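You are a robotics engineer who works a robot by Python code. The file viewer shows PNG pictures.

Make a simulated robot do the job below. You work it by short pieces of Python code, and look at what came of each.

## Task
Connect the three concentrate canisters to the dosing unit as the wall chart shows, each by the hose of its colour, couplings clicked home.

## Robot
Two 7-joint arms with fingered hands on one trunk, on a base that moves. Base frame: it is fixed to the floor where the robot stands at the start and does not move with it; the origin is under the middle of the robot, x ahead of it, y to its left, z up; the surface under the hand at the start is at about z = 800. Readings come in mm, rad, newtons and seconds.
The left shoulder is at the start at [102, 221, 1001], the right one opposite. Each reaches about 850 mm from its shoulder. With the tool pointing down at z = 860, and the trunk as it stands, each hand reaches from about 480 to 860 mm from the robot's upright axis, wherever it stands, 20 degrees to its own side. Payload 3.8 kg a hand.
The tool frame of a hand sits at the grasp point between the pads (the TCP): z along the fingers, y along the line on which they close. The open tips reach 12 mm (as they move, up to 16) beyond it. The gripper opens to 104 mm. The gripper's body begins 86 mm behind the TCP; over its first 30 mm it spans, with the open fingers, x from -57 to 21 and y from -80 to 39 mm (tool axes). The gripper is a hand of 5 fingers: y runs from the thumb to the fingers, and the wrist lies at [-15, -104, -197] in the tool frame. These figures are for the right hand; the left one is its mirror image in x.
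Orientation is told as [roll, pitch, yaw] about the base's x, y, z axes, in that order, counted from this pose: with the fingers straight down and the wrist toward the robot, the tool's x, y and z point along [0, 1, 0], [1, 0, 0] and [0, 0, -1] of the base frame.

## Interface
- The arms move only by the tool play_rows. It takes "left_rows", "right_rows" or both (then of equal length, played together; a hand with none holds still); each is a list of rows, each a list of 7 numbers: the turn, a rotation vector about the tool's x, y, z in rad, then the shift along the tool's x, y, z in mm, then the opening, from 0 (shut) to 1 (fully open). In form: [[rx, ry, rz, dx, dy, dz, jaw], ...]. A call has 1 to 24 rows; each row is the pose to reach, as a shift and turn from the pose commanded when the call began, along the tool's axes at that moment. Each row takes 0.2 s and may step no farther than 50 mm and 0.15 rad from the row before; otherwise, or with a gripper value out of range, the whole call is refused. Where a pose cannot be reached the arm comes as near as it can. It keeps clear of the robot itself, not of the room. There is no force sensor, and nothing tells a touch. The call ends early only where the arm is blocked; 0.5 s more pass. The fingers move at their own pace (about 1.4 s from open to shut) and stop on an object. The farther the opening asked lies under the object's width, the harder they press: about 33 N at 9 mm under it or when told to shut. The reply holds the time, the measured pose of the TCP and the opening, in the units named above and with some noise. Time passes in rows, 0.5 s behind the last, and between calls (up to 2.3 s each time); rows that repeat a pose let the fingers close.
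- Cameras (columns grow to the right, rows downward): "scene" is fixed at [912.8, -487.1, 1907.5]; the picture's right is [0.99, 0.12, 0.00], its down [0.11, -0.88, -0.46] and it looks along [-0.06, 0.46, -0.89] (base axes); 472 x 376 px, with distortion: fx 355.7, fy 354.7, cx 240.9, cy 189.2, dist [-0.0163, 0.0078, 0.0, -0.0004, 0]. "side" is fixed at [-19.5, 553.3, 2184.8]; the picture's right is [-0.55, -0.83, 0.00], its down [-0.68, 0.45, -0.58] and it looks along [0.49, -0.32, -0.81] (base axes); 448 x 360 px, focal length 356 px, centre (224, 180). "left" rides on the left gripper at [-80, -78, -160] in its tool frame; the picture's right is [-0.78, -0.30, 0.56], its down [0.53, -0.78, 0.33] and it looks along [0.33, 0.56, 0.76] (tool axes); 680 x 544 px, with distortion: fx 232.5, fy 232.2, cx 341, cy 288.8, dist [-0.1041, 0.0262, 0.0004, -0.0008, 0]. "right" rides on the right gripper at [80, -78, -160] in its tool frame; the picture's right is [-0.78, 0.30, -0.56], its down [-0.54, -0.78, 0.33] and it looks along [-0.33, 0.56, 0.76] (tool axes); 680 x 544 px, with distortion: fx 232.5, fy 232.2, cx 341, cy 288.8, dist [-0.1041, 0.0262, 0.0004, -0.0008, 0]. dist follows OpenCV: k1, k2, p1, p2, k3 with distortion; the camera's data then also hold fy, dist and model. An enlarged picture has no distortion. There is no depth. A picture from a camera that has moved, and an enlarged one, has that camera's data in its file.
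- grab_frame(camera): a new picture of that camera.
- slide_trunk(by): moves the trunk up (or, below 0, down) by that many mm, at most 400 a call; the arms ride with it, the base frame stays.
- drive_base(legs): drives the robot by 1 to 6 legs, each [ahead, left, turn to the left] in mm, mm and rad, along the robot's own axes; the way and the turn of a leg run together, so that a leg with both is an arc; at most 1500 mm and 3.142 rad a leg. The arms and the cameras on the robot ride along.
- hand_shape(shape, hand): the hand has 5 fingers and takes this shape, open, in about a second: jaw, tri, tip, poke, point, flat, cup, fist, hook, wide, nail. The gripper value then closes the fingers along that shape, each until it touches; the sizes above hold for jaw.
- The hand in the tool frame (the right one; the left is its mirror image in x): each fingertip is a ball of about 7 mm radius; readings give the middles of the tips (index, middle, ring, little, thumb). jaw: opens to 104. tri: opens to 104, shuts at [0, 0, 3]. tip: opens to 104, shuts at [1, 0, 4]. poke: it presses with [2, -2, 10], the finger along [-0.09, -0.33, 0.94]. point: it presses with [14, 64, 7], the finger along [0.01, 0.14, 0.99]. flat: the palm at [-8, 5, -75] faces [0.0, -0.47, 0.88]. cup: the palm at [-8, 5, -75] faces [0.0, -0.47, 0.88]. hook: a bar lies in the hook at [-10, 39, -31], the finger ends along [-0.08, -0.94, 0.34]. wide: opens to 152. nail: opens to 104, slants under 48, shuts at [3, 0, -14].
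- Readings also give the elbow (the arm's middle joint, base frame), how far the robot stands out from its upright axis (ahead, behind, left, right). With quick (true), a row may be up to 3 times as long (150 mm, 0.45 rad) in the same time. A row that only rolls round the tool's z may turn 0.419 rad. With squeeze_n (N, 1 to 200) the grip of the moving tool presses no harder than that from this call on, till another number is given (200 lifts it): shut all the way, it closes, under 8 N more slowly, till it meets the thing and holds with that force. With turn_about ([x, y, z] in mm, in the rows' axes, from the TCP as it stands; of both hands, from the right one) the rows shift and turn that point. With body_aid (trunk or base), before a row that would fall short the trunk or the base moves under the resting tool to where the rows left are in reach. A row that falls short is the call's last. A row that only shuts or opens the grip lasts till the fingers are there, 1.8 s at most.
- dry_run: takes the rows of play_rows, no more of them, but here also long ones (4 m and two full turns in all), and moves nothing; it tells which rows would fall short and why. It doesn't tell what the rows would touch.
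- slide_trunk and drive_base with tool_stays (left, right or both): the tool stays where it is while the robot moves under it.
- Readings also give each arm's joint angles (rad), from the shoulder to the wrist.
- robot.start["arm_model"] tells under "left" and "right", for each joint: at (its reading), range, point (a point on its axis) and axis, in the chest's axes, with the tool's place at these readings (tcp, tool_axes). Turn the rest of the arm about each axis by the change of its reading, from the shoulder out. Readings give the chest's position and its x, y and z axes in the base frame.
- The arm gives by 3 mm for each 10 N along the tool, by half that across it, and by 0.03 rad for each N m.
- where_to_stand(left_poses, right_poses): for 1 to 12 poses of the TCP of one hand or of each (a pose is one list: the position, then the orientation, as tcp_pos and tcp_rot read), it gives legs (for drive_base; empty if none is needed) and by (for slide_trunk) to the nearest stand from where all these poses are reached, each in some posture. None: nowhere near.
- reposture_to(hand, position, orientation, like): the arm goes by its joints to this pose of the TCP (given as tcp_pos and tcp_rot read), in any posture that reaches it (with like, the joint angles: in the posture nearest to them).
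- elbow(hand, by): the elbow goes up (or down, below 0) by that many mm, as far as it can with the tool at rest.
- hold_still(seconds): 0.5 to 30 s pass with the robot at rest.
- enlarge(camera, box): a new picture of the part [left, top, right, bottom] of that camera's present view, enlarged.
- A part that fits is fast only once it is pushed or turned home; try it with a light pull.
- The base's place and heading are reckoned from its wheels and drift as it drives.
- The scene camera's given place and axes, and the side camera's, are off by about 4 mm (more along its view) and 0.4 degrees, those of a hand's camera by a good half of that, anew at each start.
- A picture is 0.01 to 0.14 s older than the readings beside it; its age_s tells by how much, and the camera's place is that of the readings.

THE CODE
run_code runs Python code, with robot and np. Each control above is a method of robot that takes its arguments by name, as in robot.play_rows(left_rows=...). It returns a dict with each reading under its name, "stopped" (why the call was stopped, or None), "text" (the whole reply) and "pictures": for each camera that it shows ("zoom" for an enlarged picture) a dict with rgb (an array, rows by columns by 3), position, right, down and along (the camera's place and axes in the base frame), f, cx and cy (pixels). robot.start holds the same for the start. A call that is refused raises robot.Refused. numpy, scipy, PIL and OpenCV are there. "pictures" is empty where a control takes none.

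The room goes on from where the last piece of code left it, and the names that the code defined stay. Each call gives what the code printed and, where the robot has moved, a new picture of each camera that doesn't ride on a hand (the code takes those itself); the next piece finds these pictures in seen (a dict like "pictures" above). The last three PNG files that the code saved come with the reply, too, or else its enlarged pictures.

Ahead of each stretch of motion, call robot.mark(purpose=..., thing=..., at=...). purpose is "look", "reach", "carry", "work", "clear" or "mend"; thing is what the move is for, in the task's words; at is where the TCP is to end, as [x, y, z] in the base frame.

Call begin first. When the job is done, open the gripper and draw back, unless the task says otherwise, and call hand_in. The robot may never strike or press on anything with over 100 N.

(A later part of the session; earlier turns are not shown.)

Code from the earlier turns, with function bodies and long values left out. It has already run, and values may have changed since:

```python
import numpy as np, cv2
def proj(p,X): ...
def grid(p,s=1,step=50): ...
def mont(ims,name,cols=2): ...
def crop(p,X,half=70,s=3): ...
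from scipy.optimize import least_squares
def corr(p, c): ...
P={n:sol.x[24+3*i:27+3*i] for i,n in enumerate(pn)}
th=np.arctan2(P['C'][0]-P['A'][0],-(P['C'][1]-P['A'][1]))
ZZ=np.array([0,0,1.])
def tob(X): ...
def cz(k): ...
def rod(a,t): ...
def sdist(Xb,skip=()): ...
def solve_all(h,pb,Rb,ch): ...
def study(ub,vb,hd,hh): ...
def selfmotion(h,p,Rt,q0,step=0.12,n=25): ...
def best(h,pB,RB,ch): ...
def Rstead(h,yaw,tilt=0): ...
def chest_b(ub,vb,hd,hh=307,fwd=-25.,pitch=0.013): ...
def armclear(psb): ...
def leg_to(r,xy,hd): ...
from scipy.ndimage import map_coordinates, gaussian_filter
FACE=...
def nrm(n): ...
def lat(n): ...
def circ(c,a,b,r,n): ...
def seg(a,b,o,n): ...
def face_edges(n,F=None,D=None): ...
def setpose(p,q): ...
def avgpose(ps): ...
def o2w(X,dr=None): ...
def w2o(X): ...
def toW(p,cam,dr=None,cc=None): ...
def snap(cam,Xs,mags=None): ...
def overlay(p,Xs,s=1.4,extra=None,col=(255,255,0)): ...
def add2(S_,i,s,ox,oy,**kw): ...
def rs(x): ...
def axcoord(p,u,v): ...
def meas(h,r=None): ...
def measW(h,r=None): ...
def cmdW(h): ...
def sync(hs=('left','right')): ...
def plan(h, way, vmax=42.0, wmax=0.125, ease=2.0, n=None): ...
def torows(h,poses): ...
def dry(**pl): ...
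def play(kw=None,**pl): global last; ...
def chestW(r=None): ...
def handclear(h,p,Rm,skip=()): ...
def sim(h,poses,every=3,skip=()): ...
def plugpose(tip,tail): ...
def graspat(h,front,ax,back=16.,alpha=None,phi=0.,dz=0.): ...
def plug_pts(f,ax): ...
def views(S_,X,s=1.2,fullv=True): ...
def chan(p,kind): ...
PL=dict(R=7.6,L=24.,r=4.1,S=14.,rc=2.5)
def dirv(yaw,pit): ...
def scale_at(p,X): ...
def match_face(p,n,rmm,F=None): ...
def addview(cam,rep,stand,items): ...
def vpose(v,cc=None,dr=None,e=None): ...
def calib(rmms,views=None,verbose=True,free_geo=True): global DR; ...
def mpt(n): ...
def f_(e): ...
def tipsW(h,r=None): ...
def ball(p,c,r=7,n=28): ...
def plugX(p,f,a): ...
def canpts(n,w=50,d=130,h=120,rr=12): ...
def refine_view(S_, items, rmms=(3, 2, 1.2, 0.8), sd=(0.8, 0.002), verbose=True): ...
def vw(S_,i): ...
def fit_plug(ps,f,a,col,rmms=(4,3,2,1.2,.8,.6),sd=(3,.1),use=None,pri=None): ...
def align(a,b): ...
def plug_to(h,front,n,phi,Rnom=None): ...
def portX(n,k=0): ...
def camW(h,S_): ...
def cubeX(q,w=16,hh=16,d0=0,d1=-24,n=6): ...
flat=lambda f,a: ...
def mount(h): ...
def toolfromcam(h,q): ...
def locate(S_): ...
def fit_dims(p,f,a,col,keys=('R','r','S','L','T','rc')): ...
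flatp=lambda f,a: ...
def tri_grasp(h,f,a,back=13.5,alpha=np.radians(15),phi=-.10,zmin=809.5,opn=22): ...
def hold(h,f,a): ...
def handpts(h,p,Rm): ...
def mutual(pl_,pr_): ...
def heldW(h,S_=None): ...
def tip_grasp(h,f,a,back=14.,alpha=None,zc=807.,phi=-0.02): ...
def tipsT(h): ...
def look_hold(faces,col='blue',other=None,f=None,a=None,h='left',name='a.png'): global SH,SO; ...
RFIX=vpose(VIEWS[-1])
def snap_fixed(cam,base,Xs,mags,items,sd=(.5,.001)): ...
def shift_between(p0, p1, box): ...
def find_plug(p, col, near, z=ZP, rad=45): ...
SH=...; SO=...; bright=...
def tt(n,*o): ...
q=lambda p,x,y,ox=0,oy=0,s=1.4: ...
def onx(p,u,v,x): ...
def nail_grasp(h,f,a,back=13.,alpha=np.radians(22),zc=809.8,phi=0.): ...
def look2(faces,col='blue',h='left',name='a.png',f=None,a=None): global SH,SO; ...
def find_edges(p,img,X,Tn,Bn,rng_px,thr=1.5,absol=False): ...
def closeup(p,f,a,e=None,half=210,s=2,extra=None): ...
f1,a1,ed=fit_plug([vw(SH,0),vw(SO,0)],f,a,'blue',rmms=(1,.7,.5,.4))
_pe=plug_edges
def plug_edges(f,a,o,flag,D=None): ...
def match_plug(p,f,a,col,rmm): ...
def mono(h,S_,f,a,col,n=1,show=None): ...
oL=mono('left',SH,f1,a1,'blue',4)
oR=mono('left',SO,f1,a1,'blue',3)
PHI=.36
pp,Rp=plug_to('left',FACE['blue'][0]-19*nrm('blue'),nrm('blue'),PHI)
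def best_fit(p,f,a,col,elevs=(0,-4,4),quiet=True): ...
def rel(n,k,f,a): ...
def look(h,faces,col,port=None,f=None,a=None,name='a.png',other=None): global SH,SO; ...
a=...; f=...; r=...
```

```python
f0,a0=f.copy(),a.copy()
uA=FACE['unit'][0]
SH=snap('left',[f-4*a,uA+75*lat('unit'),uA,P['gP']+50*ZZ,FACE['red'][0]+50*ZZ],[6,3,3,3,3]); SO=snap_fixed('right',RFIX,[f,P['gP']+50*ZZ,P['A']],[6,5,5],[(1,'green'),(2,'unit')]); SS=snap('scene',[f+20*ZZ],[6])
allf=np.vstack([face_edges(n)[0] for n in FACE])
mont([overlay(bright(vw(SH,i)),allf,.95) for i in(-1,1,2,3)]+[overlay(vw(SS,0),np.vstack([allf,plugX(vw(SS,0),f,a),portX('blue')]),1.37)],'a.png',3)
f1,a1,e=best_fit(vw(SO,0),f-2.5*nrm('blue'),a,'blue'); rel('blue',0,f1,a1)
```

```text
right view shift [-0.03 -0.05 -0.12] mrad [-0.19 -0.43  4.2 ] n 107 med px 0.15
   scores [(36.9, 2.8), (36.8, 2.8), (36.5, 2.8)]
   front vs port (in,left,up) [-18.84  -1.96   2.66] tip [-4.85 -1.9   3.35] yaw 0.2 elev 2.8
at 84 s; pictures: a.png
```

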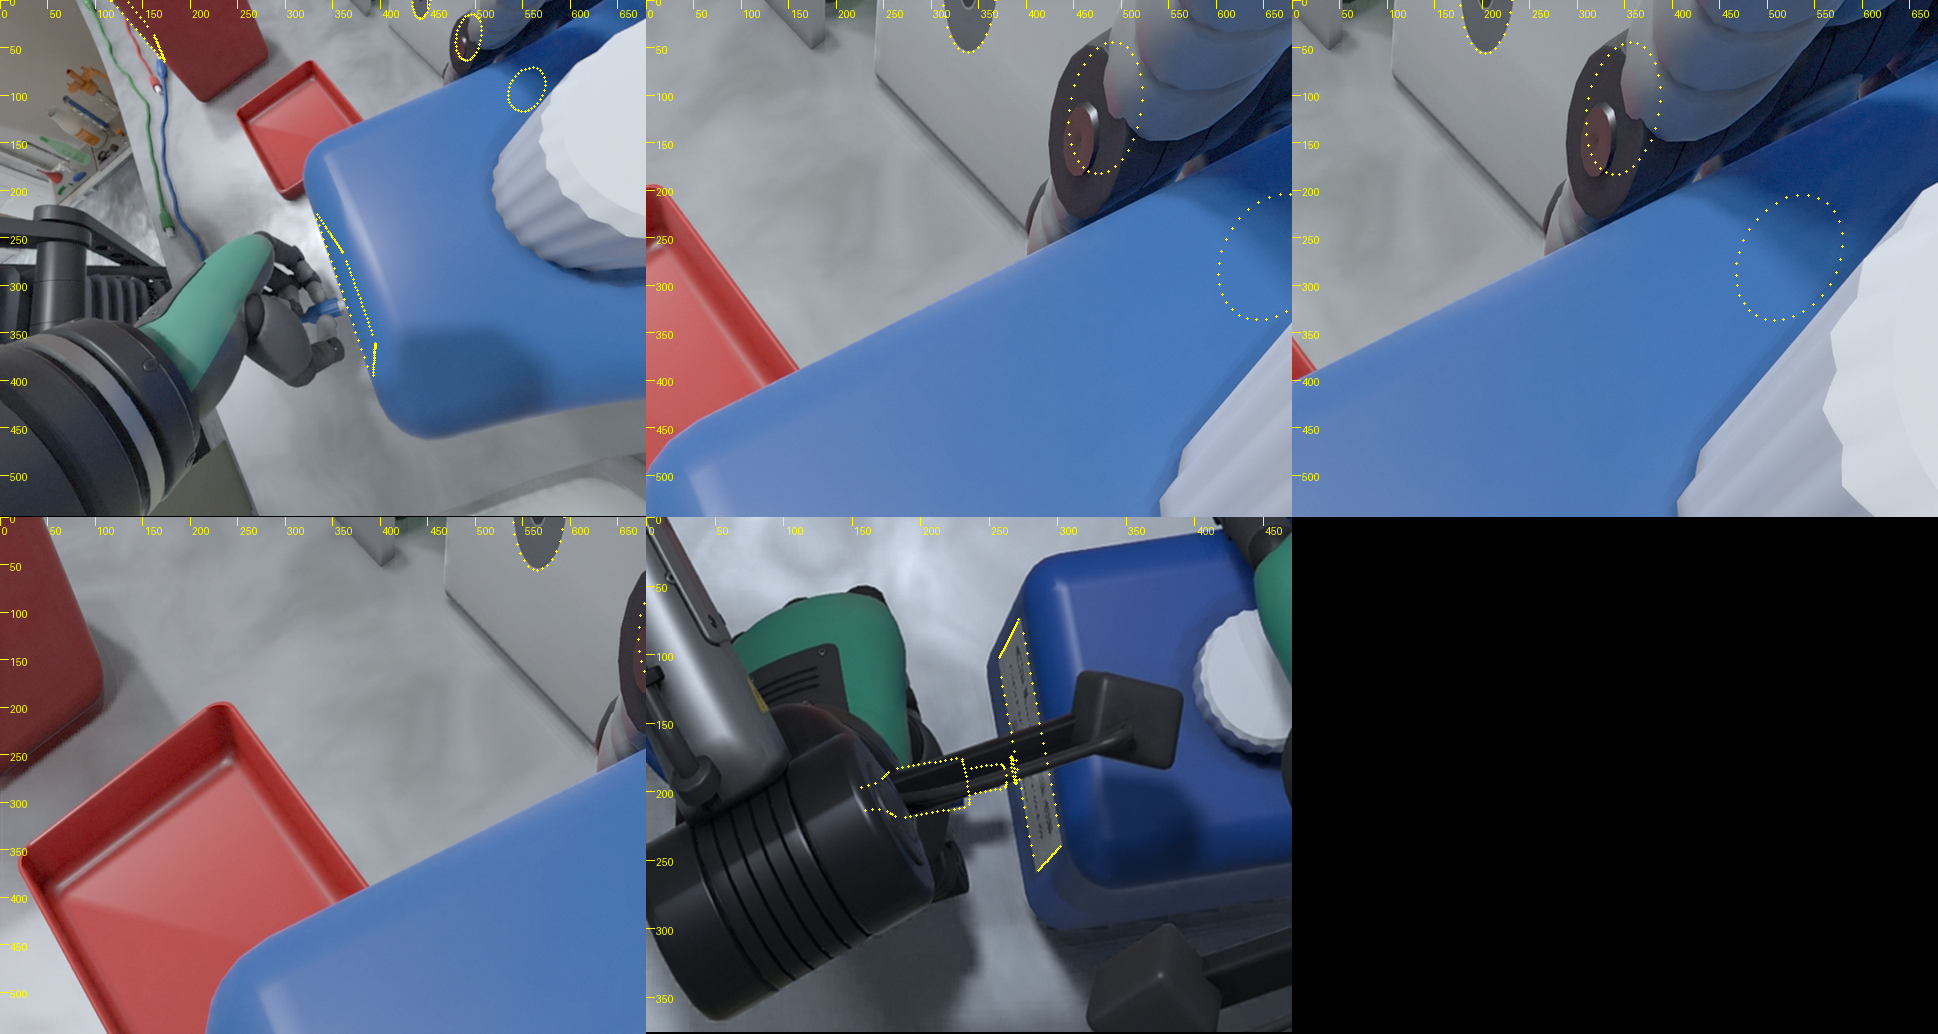

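```python
def can_edges(n,o,rr,H=120.,F=None):
    c,yaw=F or FACE[n]; a=dirv(yaw,0); l=np.cross(ZZ,a); X=[];T_=[];B=[]
    for p0,d,L_,out in [(c+rr*a+(H-rr)*ZZ-(50-rr)*l,l,100-2*rr,-a),(c+rr*a+(H-rr)*ZZ+(50-rr)*l,a,130-2*rr,l),(c+rr*a+(H-rr)*ZZ-(50-rr)*l,a,130-2*rr,-l)]:
        w=(p0-o)-((p0-o)@d)*d; D_=np.linalg.norm(w); e=w/D_; nn=np.cross(d,e); nn*=np.sign(nn@out); m=-rr/D_*e+np.sqrt(1-rr*rr/D_/D_)*nn
        for t in np.linspace(.05,.95,24): X.append(p0+t*L_*d+rr*m); T_.append(d); B.append(-m if m[2]>-0.02 else m*np.nan)
    return np.array(X),np.array(T_),np.array(B)
def refine_can(S_,n,items=(),rr=12.,free_rr=False,sd=(.8,.002),col=None):
    base=toW(dict(S_['rep']),S_['cam']); x=np.r_[np.zeros(6),rr]; s7=np.array([sd[0]]*3+[sd[1]]*3+[3 if free_rr else .15]); x0=x.copy(); pic=S_['full']; img=chan(pic,col or n)
    for rp in(14,8,4,2.5):
        q=corr(base,x[:6]); p=setpose(pic,q); X,T_,B=can_edges(n,q['position'],x[6]); vis=~np.isnan(B[:,0]); B=np.nan_to_num(B,nan=1.)
        uv,nn,ok=find_edges(p,img,X,T_,B,rp,3.); ok&=vis; M=[]
        for i,k in items:
            chan(S_['zs'][i],'min'); pp_=setpose(S_['zs'][i],q); u2,n2,o2=match_face(pp_,k,rp/5); M.append((pp_,face_edges(k)[0][o2],u2[o2],n2[o2]))
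        def g(x):
            q=corr(base,x[:6]); return np.concatenate([((proj(setpose(pic,q),can_edges(n,q['position'],x[6])[0])-uv)*nn).sum(1)[ok]/.6]+[((np.atleast_2d(proj(setpose(p2,q),X2))-u2)*n2).sum(1)/.6 for p2,X2,u2,n2 in M]+[2.5*(x-x0)/s7])
        s=least_squares(g,x,x_scale=s7,loss='cauchy',f_scale=max(2,rp/2)); x=s.x
    S_['pose']=corr(base,x[:6]); print('outline: shift',tob(S_['pose']['position']-base['position']),'mrad',x[3:6]*1000,'rr %.2f'%x[6],'n',ok.sum(),len(s.fun)-7,'med px %.2f'%(np.median(np.abs(s.fun[:-7]))*.6))
    return x,uv[ok]
for rr in(10,12,14):
    x,ed=refine_can(SH,'blue',[(3,'unit')],rr); f1,a1,e=best_fit(vw(SH,0),f,a,'blue',elevs=(0,)); rel('blue',0,f1,a1)
x,ed=refine_can(SH,'blue',[(3,'unit')],12,True); f1,a1,e=best_fit(vw(SH,0),f,a,'blue'); rel('blue',0,f1,a1)
overlay(bright(vw(SH,-1)),can_edges('blue',SH['pose']['position'],x[6])[0],2,ed).save('a.png')
f2,a2,ed=fit_plug([vw(SH,0),vw(SO,0)],f1,a1,'blue',rmms=(2,1.2,.8,.5)); rel('blue',0,f2,a2)
```

```text
outline: shift [-0.73  1.26  2.29] mrad [-7.53  3.25  3.12] rr 10.02 n 49 63 med px 0.20
   scores [(38.1, 0.5)]
   front vs port (in,left,up) [-19.63  -1.62   2.51] tip [-5.63 -1.52  2.64] yaw 0.4 elev 0.5
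outline: shift [-0.7   0.95  0.9 ] mrad [-3.45  1.52  3.06] rr 12.02 n 48 62 med px 0.20
   scores [(38.1, 0.5)]
   front vs port (in,left,up) [-19.6   -1.14   1.17] tip [-5.6  -1.04  1.3 ] yaw 0.4 elev 0.5
outline: shift [-0.71  0.66 -0.45] mrad [0.15 0.73 2.51] rr 14.00 n 50 64 med px 0.19
   scores [(38.1, 0.6)]
   front vs port (in,left,up) [-19.46  -0.76  -0.1 ] tip [-5.46 -0.67  0.04] yaw 0.4 elev 0.6
outline: shift [-0.69  0.69 -0.25] mrad [-0.31  0.62  2.7 ] rr 13.70 n 50 64 med px 0.20
   scores [(38.1, 0.6), (38.1, 0.6), (26.5, 5.1)]
   front vs port (in,left,up) [-19.5  -0.8   0.1] tip [-5.5  -0.71  0.23] yaw 0.4 elev 0.6
plug fit n [37, 40] med 0.69 sd [0.13 0.11 0.52 0.41 1.26]
   front vs port (in,left,up) [-19.52  -0.7   -1.4 ] tip [-5.53 -0.52 -1.92] yaw 0.7 elev -2.1
at 84 s; pictures: a.png
```

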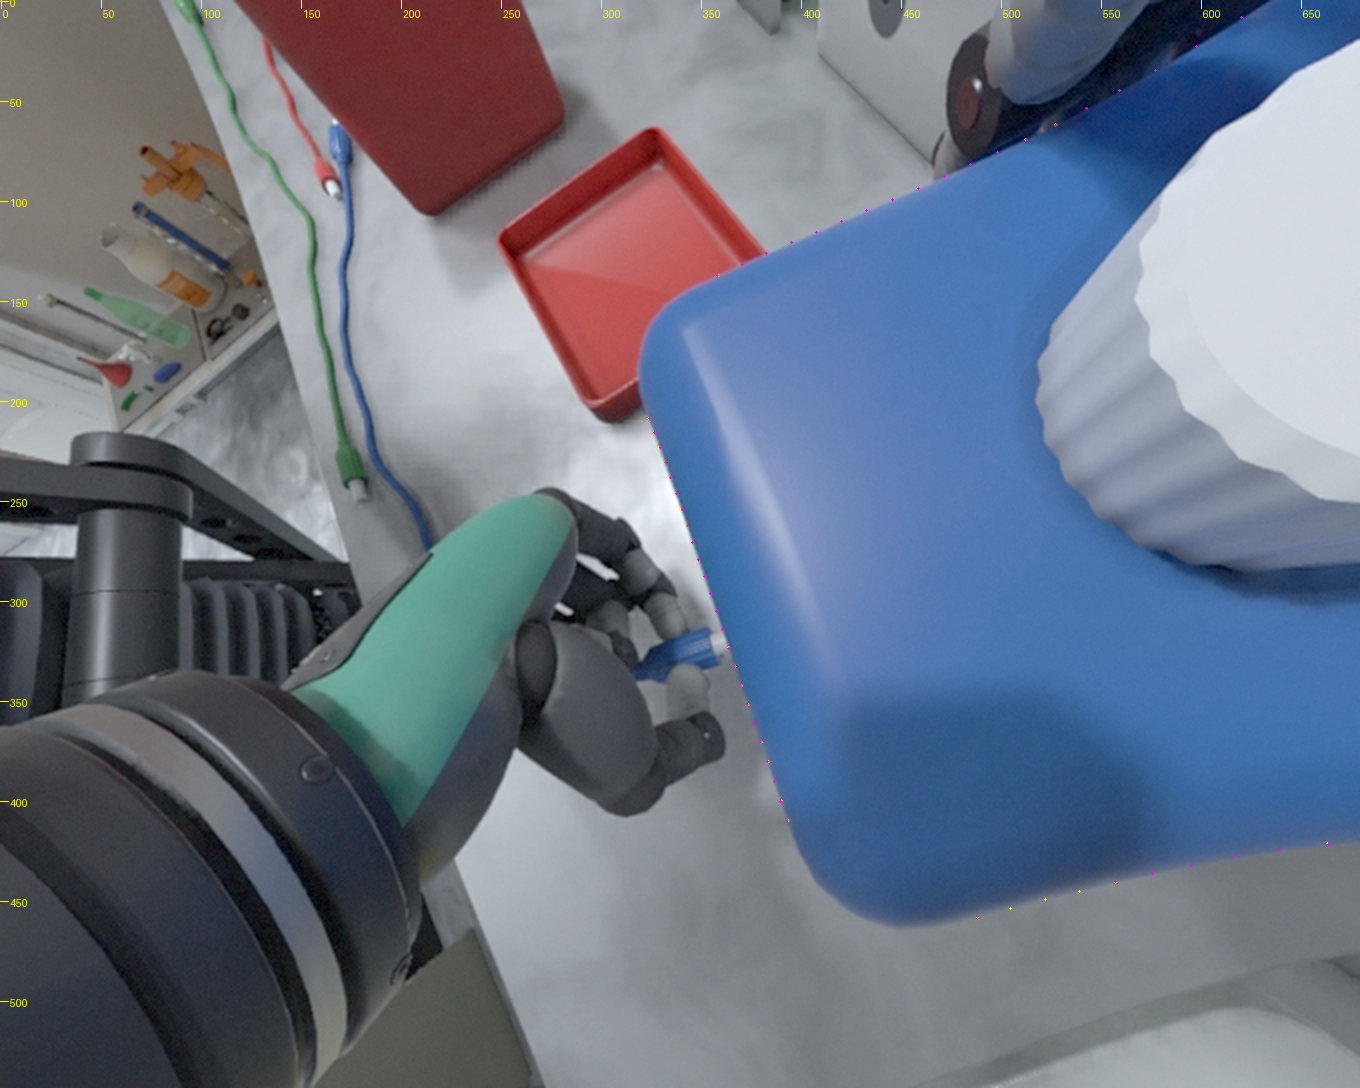

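```python
x,ed=refine_can(SH,'blue',[(3,'unit')],13.8); locate(SH); f,a,e=best_fit(vw(SH,0),f,a,'blue'); hold('left',f,a); rel('blue',0,f,a)
nB,lB=nrm('blue'),lat('blue'); c=FACE['blue'][0]; p0,Rc=cmdW('left')
corr_=-((f+14*a-c)@lB)*lB-((f+14*a-c)[2])*ZZ
robot.mark(purpose='work',thing='blue hose coupling into the blue canister',at=[float(a) for a in w2o(p0+19.5*nB)])
r=play(left=[(p0+corr_+d*nB,Rc,0.) for d in(2,5,8,11,13.5)]); print(r['left_fingertips'])
def look_can(h,n,col,other=None,items=(),name='a.png'):
    global SH,SO
    f,a=heldW(h); SH=snap(h,[f-4*a],[6])
    if other: SO=snap_fixed(other,RFIX,[f,P['gP']+50*ZZ,P['A']],[6,5,5],[(1,'green'),(2,'unit')]) if other=='right' and RFIX is not None else snap(other,[f],[6])
    refine_can(SH,n,[],13.8); locate(SH); f,a=heldW(h,SH); print('if not slipped:',end=''); rel(n,0,f,a)
    ims=[closeup(vw(SH,0),f,a,None,250,2,portX(n))]
    if other: q=vw(SO,0); hf=250 if other in('left','right') else 125; ims.append(closeup(q,f,a,None,hf,500//hf,portX(n)))
    mont(ims,name); return f,a
f,a=look_can('left','blue','blue','right')
```

```text
outline: shift [-0.7   0.68 -0.31] mrad [-0.16  0.63  2.64] rr 13.80 n 50 64 med px 0.19
left located [ 719.14 -722.25  839.69] vs cmd [-2.51  1.09 -0.43] mrad [-0.67  0.46 -3.46] vs reading [-0.49  1.27  0.95]
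   scores [(38.1, 0.6), (38.1, 0.6), (26.5, 5.1)]
held: front [-15.37  -3.28  -9.15] axis [-0.96 -0.09  0.25] alpha 14.5 axis at x=0 [ -1.81 -13.14]
   front vs port (in,left,up) [-19.49  -0.79   0.03] tip [-5.49 -0.7   0.17] yaw 0.4 elev 0.6
left t 85.7 bench [ 730.17 -724.32  838.34] err [-2.39 -0.45 -1.18] rot err mrad [-0.28 -1.12  1.55] w 10.6 q [0.785, -0.115, -1.299, 1.021, 0.468, -1.663, 3.009] elbow [ 592.16 -440.75 1120.54]
chest [495.8, -336.6, 1320.5] [0.9912, 0.132, -0.0121] ["left joints allow a turn about the tool's z of: [3.142, -0.349]"]
[[-3.9, 12.0, -13.0], [8.6, -2.0, -56.8], [24.7, -4.4, -63.5], [37.8, -5.6, -68.5], [-1.6, -14.0, -15.4]]
right view shift [-0.02 -0.05 -0.1 ] mrad [-0.18 -0.38  3.55] n 100 med px 0.21
outline: shift [-1.69  0.24  0.92] mrad [-0.27 -0.29  0.15] rr 13.81 n 51 51 med px 0.17
left located [ 730.36 -723.09  838.85] vs cmd [-2.21  0.78 -0.67] mrad [1.2  0.44 2.49] vs reading [0.18 1.23 0.51]
if not slipped:   front vs port (in,left,up) [-8.3   0.32 -0.81] tip [ 5.7   0.44 -0.68] yaw 0.5 elev 0.5
at 86 s; pictures: scene, side, a.png
```

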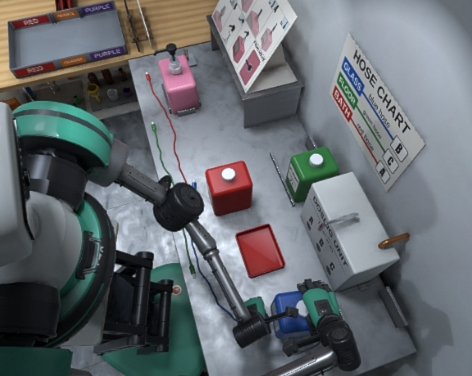

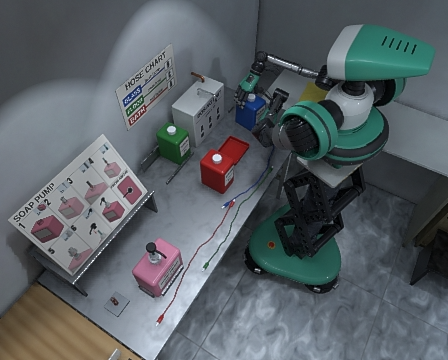

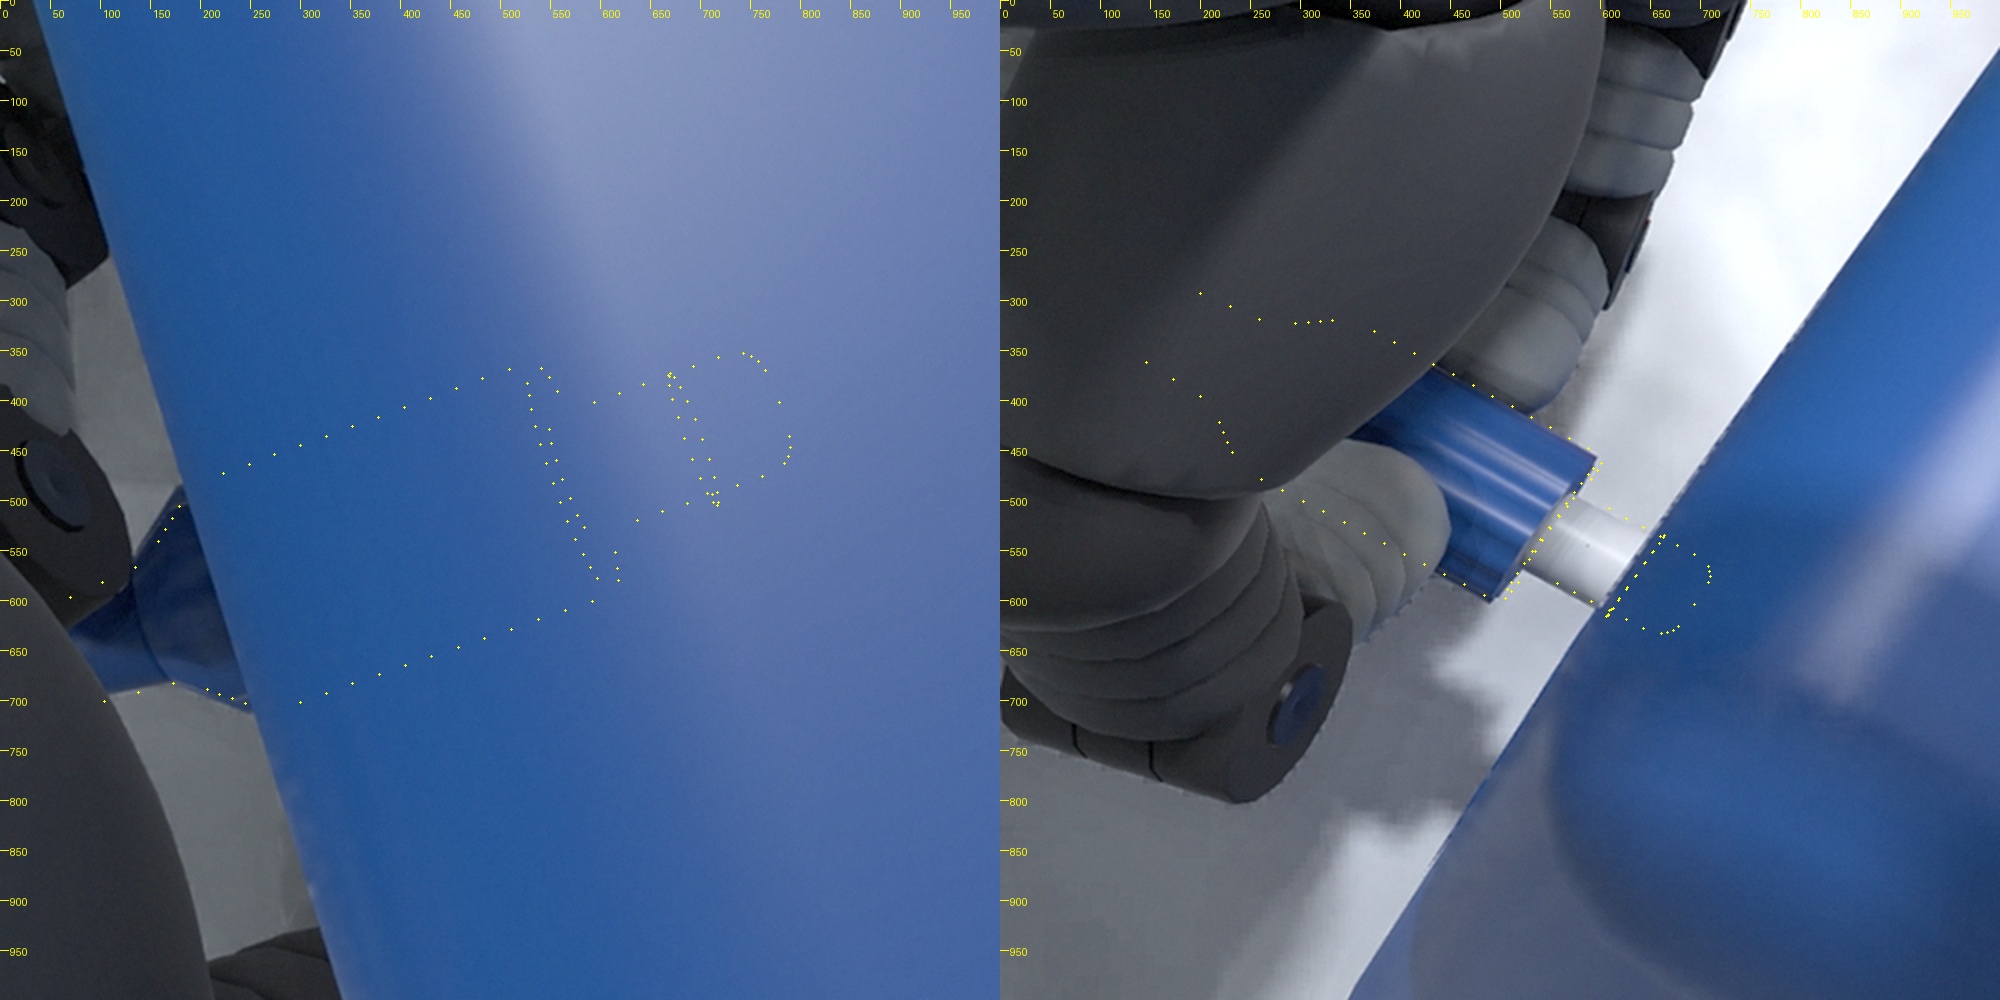

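```python
p0,Rc=cmdW('left')
r=play(dict(squeeze_n=20),left=[(p0+d*nB+.5*ZZ,Rc,0.) for d in(0.5,3,6,9,11)]); print(r['left_fingertips'])
f,a=look_can('left','blue','blue','right')
SS=snap('scene',[FACE['blue'][0]],[6]); SD=snap('side',[FACE['blue'][0]],[6]); c=FACE['blue'][0]
mont([closeup(vw(S_,0),c,nB,None,120,4,face_edges('blue')[0]) for S_ in(SS,SD)],'b.png')
```

```text
left t 86.9 bench [ 738.31 -726.99  838.54] err [-2.89 -2.01 -0.81] rot err mrad [-1.34  0.3   0.35] w 8.0 q [0.84, -0.122, -1.356, 0.976, 0.548, -1.628, 3.021] elbow [ 599.22 -445.24 1129.84]
chest [495.9, -336.9, 1321.5] [0.9912, 0.132, -0.0115] ["left joints allow a turn about the tool's z of: [3.142, -0.349]"]
[[-3.2, 10.9, -14.2], [9.1, -1.5, -58.0], [25.2, -3.7, -65.6], [36.7, -6.3, -69.9], [-1.6, -14.0, -15.4]]
right view shift [ 0.22 -0.16 -0.14] mrad [-0.9  -0.03  5.6 ] n 90 med px 0.16
outline: shift [-1.3   0.78  0.6 ] mrad [-0.03 -0.16 -0.32] rr 13.81 n 57 57 med px 0.14
left located [ 737.5  -725.43  839.73] vs cmd [-3.7  -0.45  0.38] mrad [-0.62  0.07 -1.  ] vs reading [-0.81  1.56  1.19]
if not slipped:   front vs port (in,left,up) [-0.86 -0.77  0.06] tip [13.14 -0.66  0.19] yaw 0.5 elev 0.5
at 87 s; pictures: scene, side, a.png, b.png
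```

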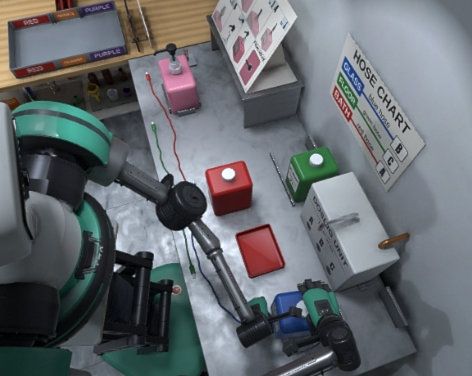

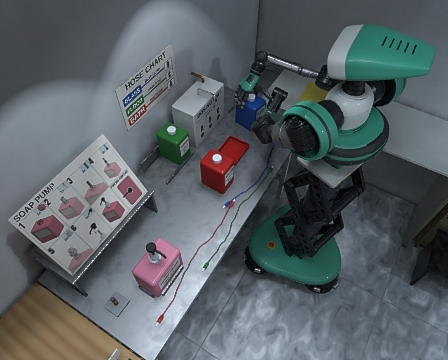

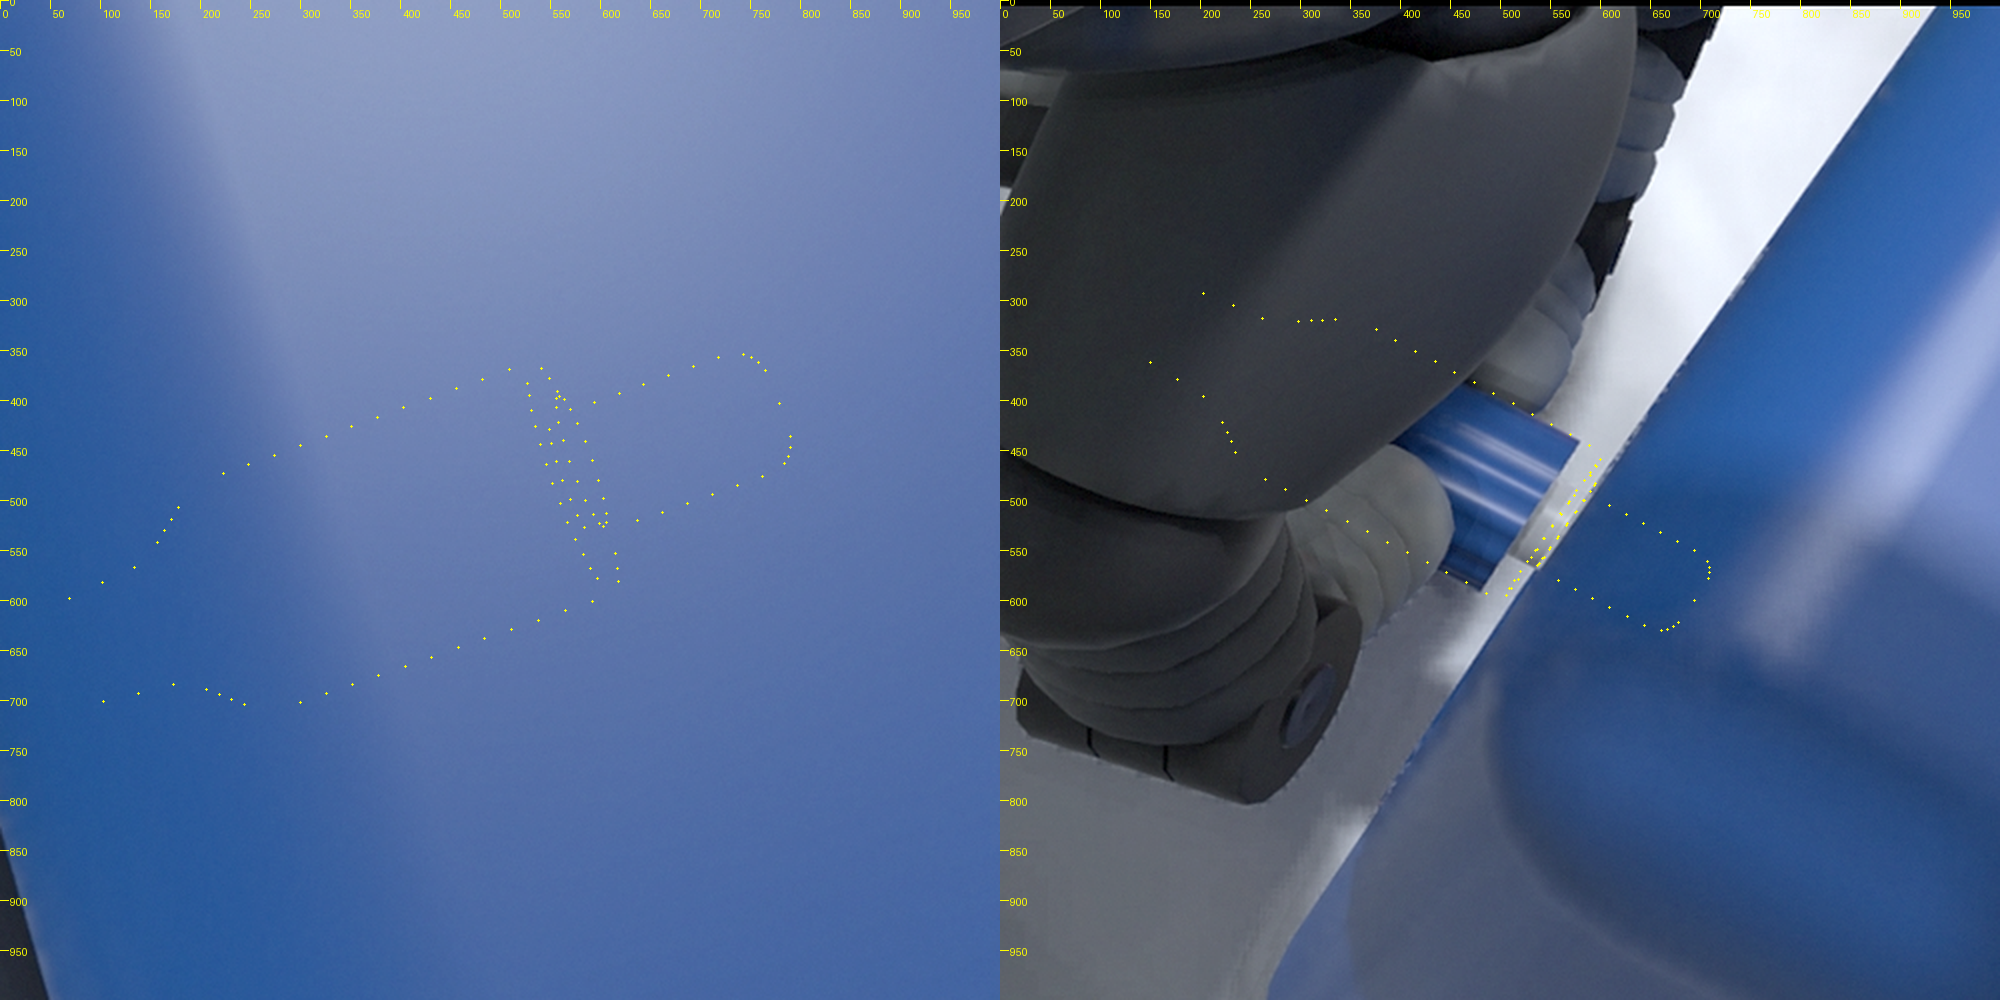

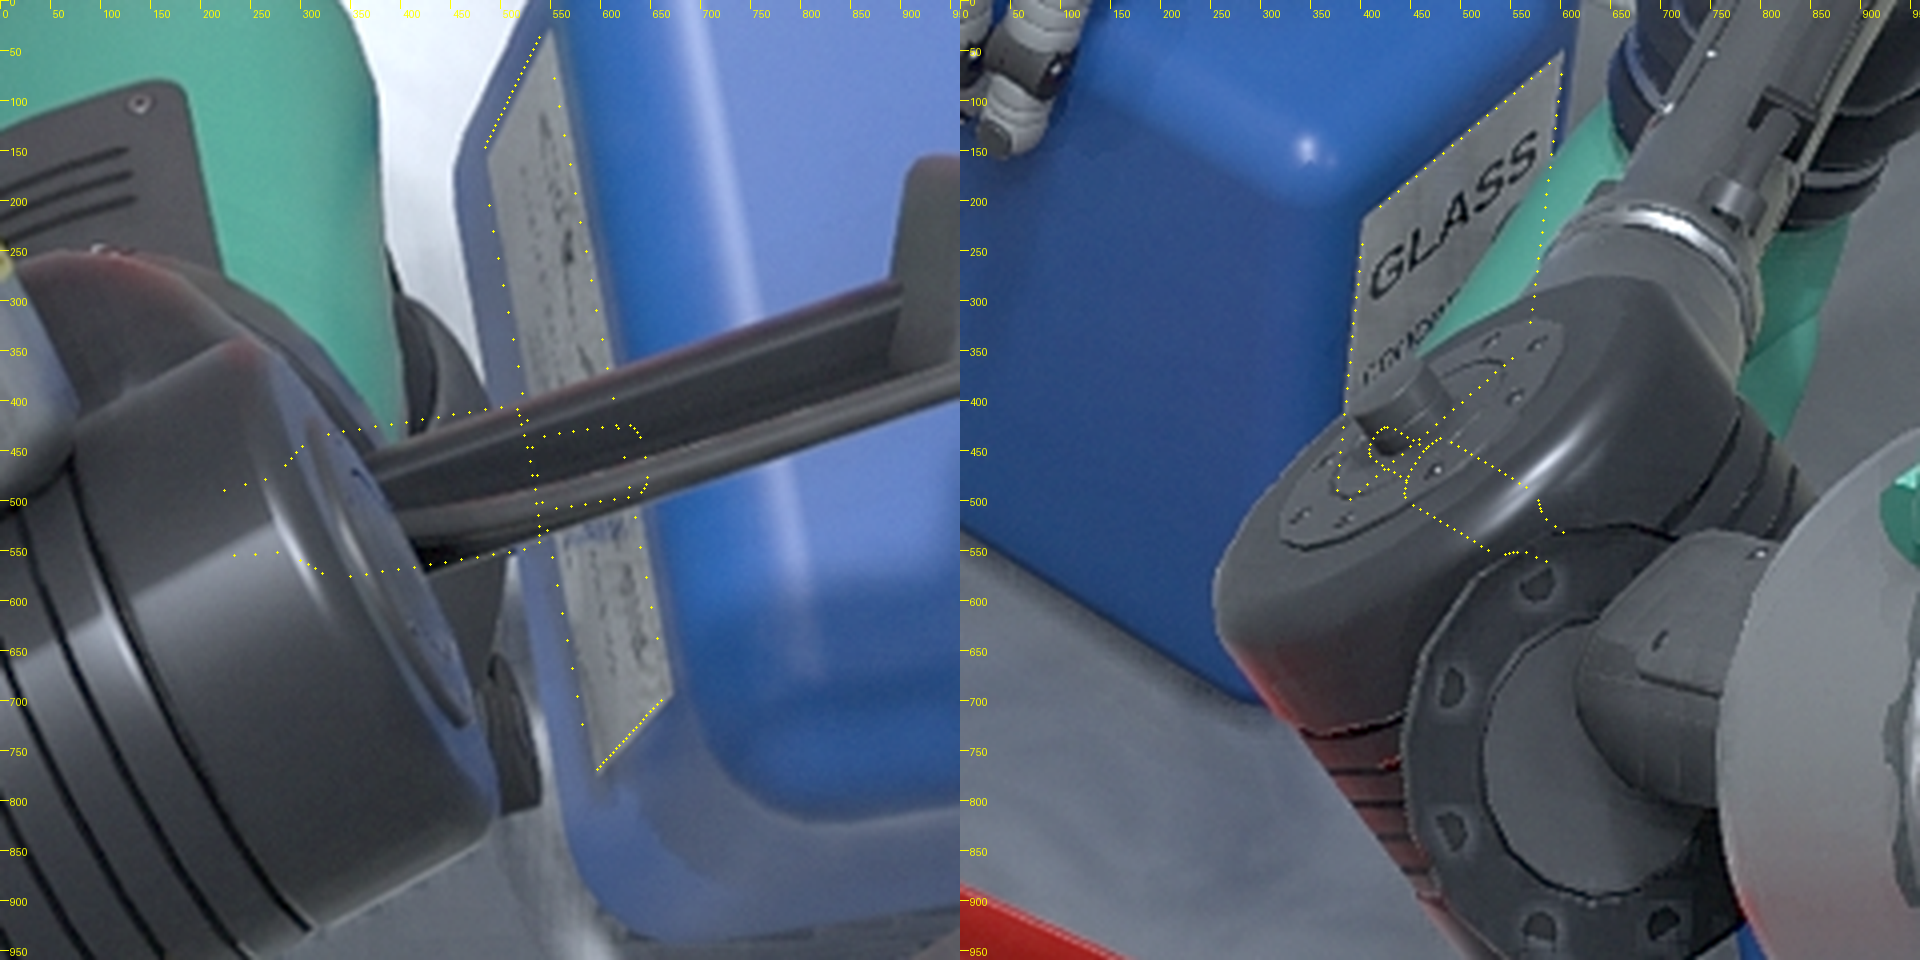

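```python
def gap_from(p,f,a,col,n,k=0):
    # slide the coupling's model along the port's axis and fit the sleeve's front rim
    c=FACE[n][0]+k*75*lat(n); ax=nrm(n); out=[]
    for g in np.arange(-12,2.1,.25):
        ff=c+g*ax; fl,uv,nn,ok=match_plug(p,ff,ax,col,.45); X,T_,B,K=plug_edges(ff,ax,p['position'],fl); d=((np.atleast_2d(proj(p,X))-uv)*nn).sum(1)
        m=ok&(np.abs(B@ax)>.9)&(K==0); out.append((float(np.exp(-d[m]**2/2).sum()),g))
    out.sort(reverse=True); print('gap candidates',[(round(s,1),g) for s,g in out[:4]])
gap_from(vw(SO,0),f,a,'blue','blue')
p0,Rc=cmdW('left')
r=play(dict(squeeze_n=32),left=[(p0+d*nB,Rc,0.) for d in(0.3,2.5,5,7)]); print(r['left_fingertips'])
f,a=look_can('left','blue','blue','right'); gap_from(vw(SO,0),f,a,'blue','blue')
```

```text
gap candidates [(9.0, np.float64(-3.0)), (7.0, np.float64(-3.25)), (3.0, np.float64(-3.5)), (2.5, np.float64(-2.75))]
left t 88.3 bench [ 744.62 -727.16  838.84] err [ 0.22 -0.53 -0.89] rot err mrad [-0.72  0.23 -0.65] w 7.9 q [0.873, -0.129, -1.391, 0.944, 0.593, -1.604, 3.021] elbow [ 607.47 -447.19 1140.14]
chest [496.2, -337.0, 1321.8] [0.9912, 0.132, -0.0116] ["left joints allow a turn about the tool's z of: [3.316, -0.349]"]
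[[-3.2, 10.9, -14.2], [9.1, -1.5, -58.0], [25.2, -3.7, -65.6], [36.7, -6.3, -69.9], [-1.5, -12.9, -15.5]]
right view shift [ 0.98 -1.5  -0.37] mrad [-1.08  0.78  7.83] n 85 med px 0.15
outline: shift [-3.79  1.24  0.21] mrad [-0.35 -0.19 -0.41] rr 13.79 n 55 55 med px 0.15
left located [ 742.05 -726.17  839.89] vs cmd [-2.34  0.46  0.16] mrad [ 0.42  0.93 -1.78] vs reading [-2.57  0.99  1.04]
if not slipped:   front vs port (in,left,up) [ 3.77 -0.74  0.21] tip [17.77 -0.66  0.33] yaw 0.3 elev 0.5
gap candidates [(8.8, np.float64(2.0)), (3.2, np.float64(1.75)), (1.8, np.float64(-1.25)), (1.0, np.float64(-1.0))]
at 88 s; pictures: scene, side, a.png
```

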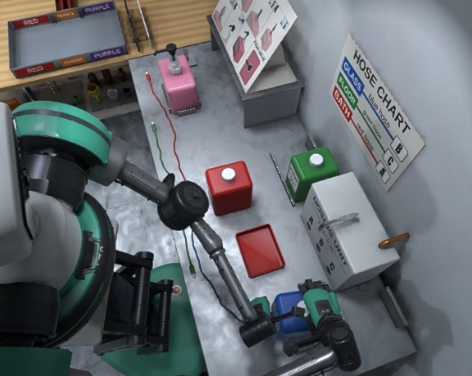

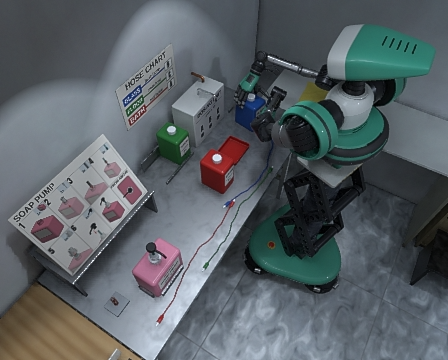

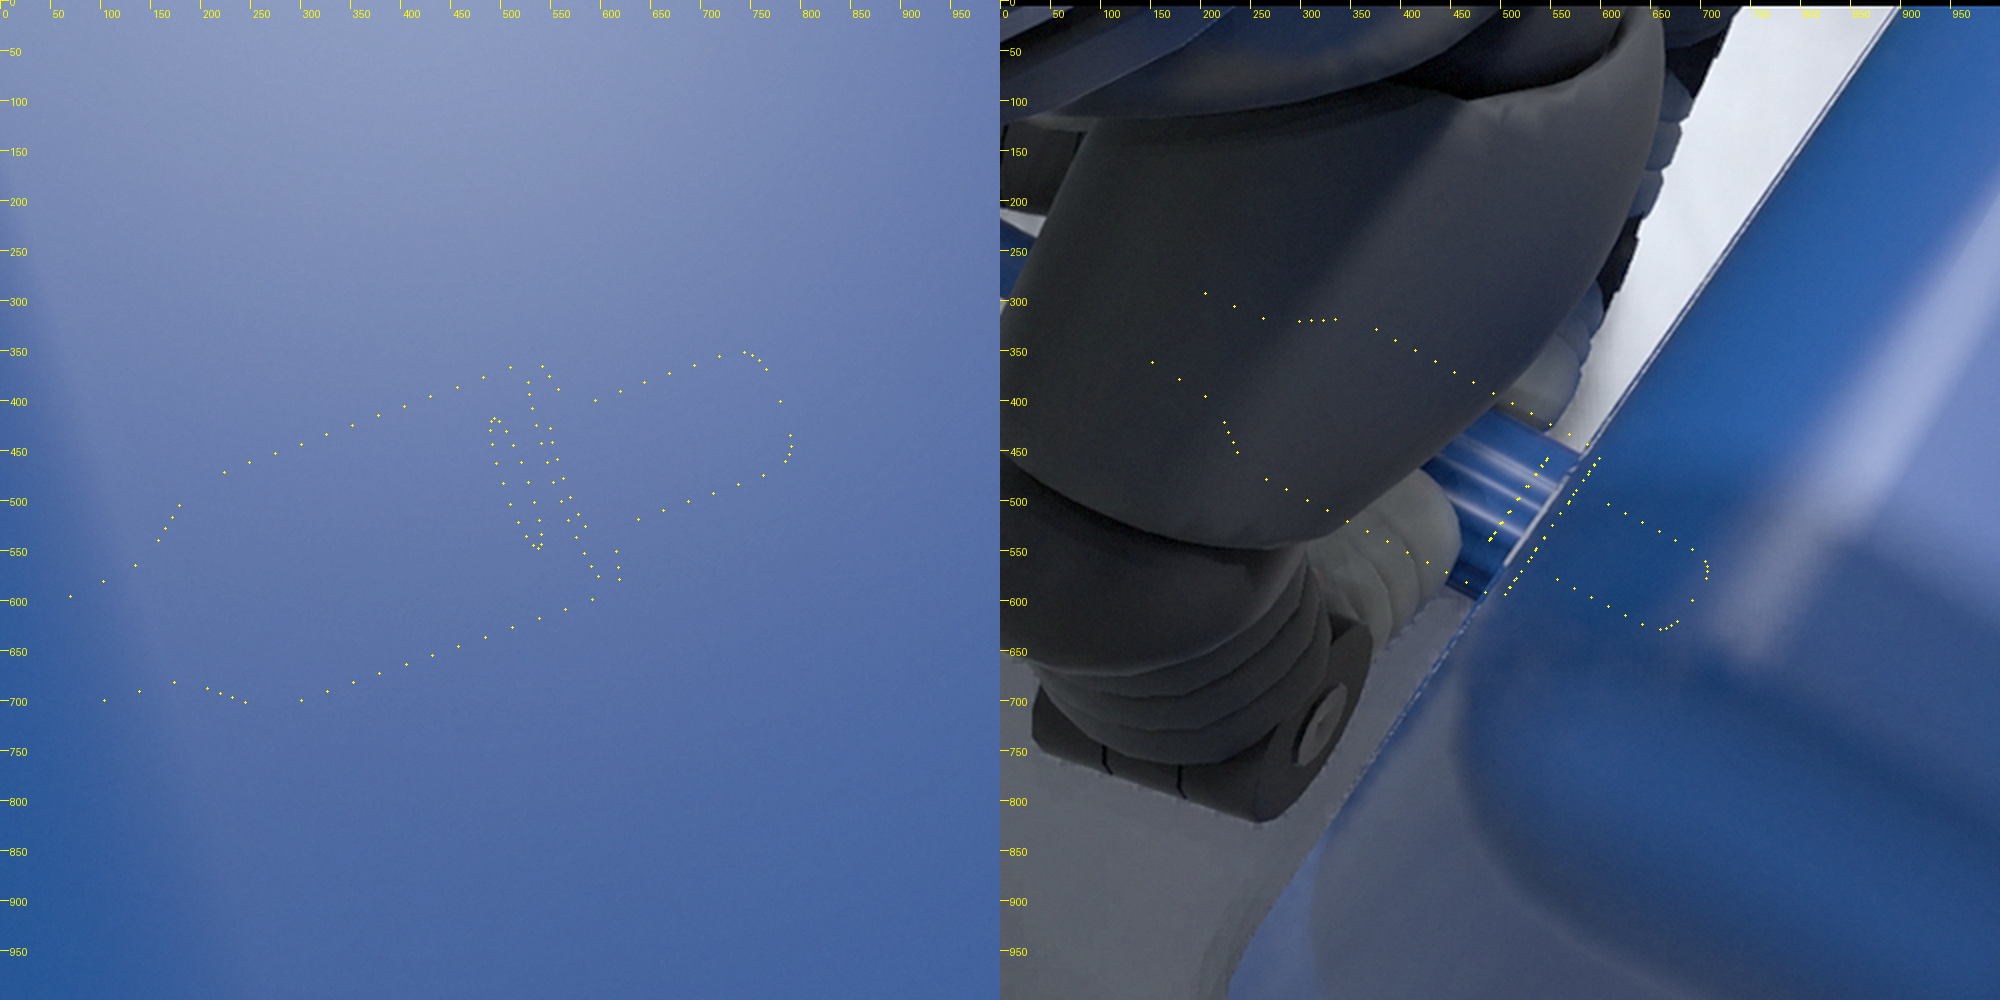

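```python
def fit_face(n,ps,rmms=(5,3,1.5,1)):
    c0,y0=FACE[n]; x=np.zeros(3); F=lambda x:[c0+[x[0],x[1],0],y0+x[2]]
    for rmm in rmms:
        M=[]
        for p in ps: chan(p,'min'); uv,nn,ok=match_face(p,n,rmm,F(x)); M.append((p,uv[ok],nn[ok],ok))
        g=lambda x:np.concatenate([((proj(p,face_edges(n,F(x))[0])[ok]-uv)*nn).sum(1)/.6 for p,uv,nn,ok in M]+[x/[5,5,.05]])
        s=least_squares(g,x,x_scale=[1,1,.01],loss='cauchy',f_scale=max(1.,rmm)); x=s.x
    print(n,'moved (in,left)',x[:2]@np.stack([nrm(n),lat(n)],1)[:2],'deg %.2f'%np.degrees(x[2]),'n',len(s.fun)-3,'med %.2f'%(.6*np.median(np.abs(s.fun)))); return F(x)
SS=snap('scene',[FACE['blue'][0]+40*ZZ],[6]); SD=snap('side',[FACE['blue'][0]+40*ZZ],[6])
Fb=fit_face('blue',[vw(SS,0),vw(SD,0)])
q=vw(SO,0); grid(bright(crop(q,Fb[0],70,7),1.6)).save('a.png'); print((q['position']-Fb[0])@nB)
```

```text
blue moved (in,left) [ 2.24 -0.37] deg 0.03 n 123 med 0.10
0.0734614755246545
at 88 s; pictures: a.png
```

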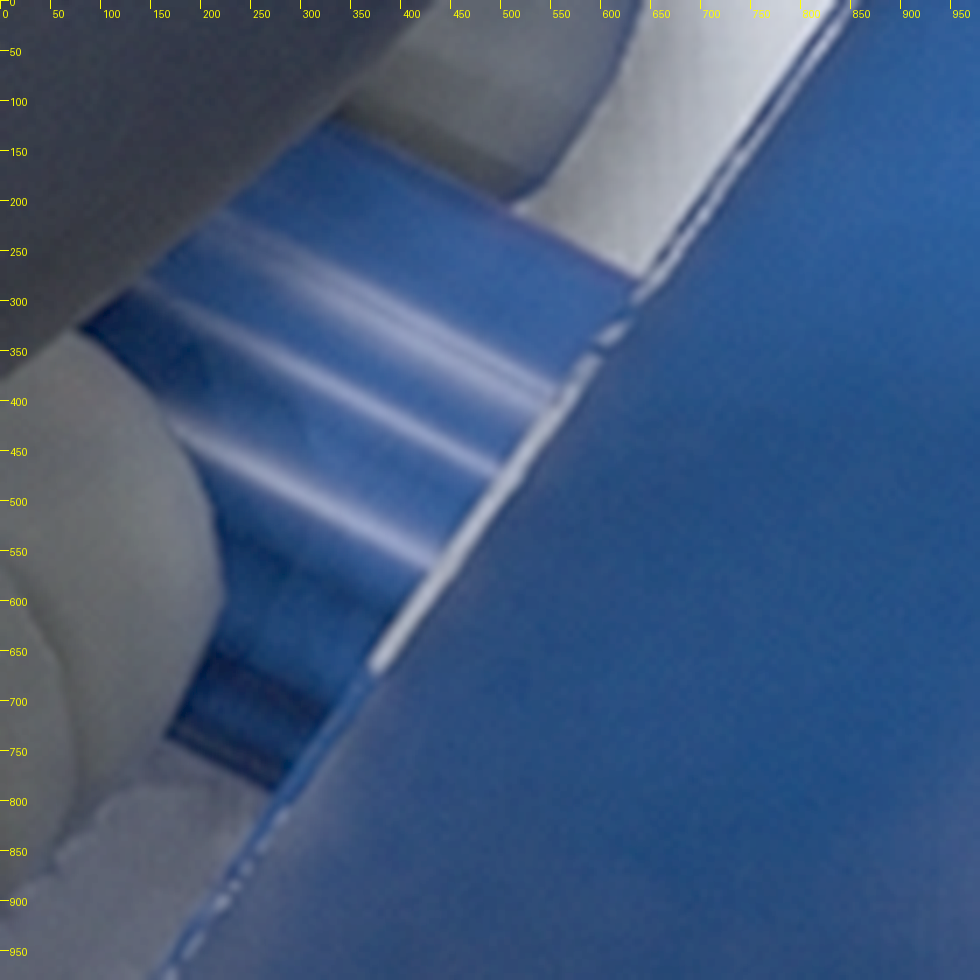

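```python
p0,Rc=cmdW('left')
robot.mark(purpose='work',thing='light pull on the blue coupling',at=[float(a) for a in w2o(p0-6*nB)])
r=play(left=[(p0-d*nB,Rc,0.) for d in(5,10,14)]); print(r['left_fingertips'])
SS=snap('scene',[FACE['blue'][0]+40*ZZ],[6]); SD=snap('side',[FACE['blue'][0]+40*ZZ],[6]); Fb=fit_face('blue',[vw(SS,0),vw(SD,0)]); FACE0=dict(FACE); FACE['blue']=Fb
f,a=look_can('left','blue','blue','right'); gap_from(vw(SO,0),f,a,'blue','blue')
q=vw(SO,0); grid(bright(crop(q,Fb[0],70,7),1.6)).save('a.png')
```

```text
left t 89.2 bench [ 741.38 -726.54  839.34] err [13.12 -2.77 -0.54] rot err mrad [ 2.64 -3.77 -0.8 ] w 6.7 q [0.82, -0.119, -1.325, 0.991, 0.506, -1.642, 3.007] elbow [ 595.69 -442.17 1126.24]
chest [499.5, -335.9, 1321.0] [0.9911, 0.1321, -0.0133] ["left joints allow a turn about the tool's z of: [3.142, -0.349]"]
[[-2.9, 10.4, -12.5], [9.1, -1.5, -58.0], [25.2, -3.7, -65.6], [36.7, -6.3, -69.9], [-3.6, -13.3, -14.5]]
blue moved (in,left) [1.07 0.56] deg -0.68 n 131 med 0.10
right view shift [ 0.51 -0.77 -0.21] mrad [-0.83 -0.16  2.97] n 86 med px 0.31
outline: shift [-0.35 -0.46  1.34] mrad [-0.29  0.09 -1.05] rr 13.81 n 54 54 med px 0.13
left located [ 740.94 -725.02  840.48] vs cmd [12.68 -1.24  0.59] mrad [ 1.36 -3.96 -0.52] vs reading [-0.44  1.53  1.13]
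if not slipped:   front vs port (in,left,up) [ 1.37 -0.37  0.85] tip [15.36 -0.13  1.02] yaw 1.0 elev 0.7
gap candidates [(8.1, np.float64(-2.75)), (5.5, np.float64(-3.0)), (2.4, np.float64(-2.5)), (0.9, np.float64(-6.5))]
at 89 s; pictures: scene, side, a.png
```

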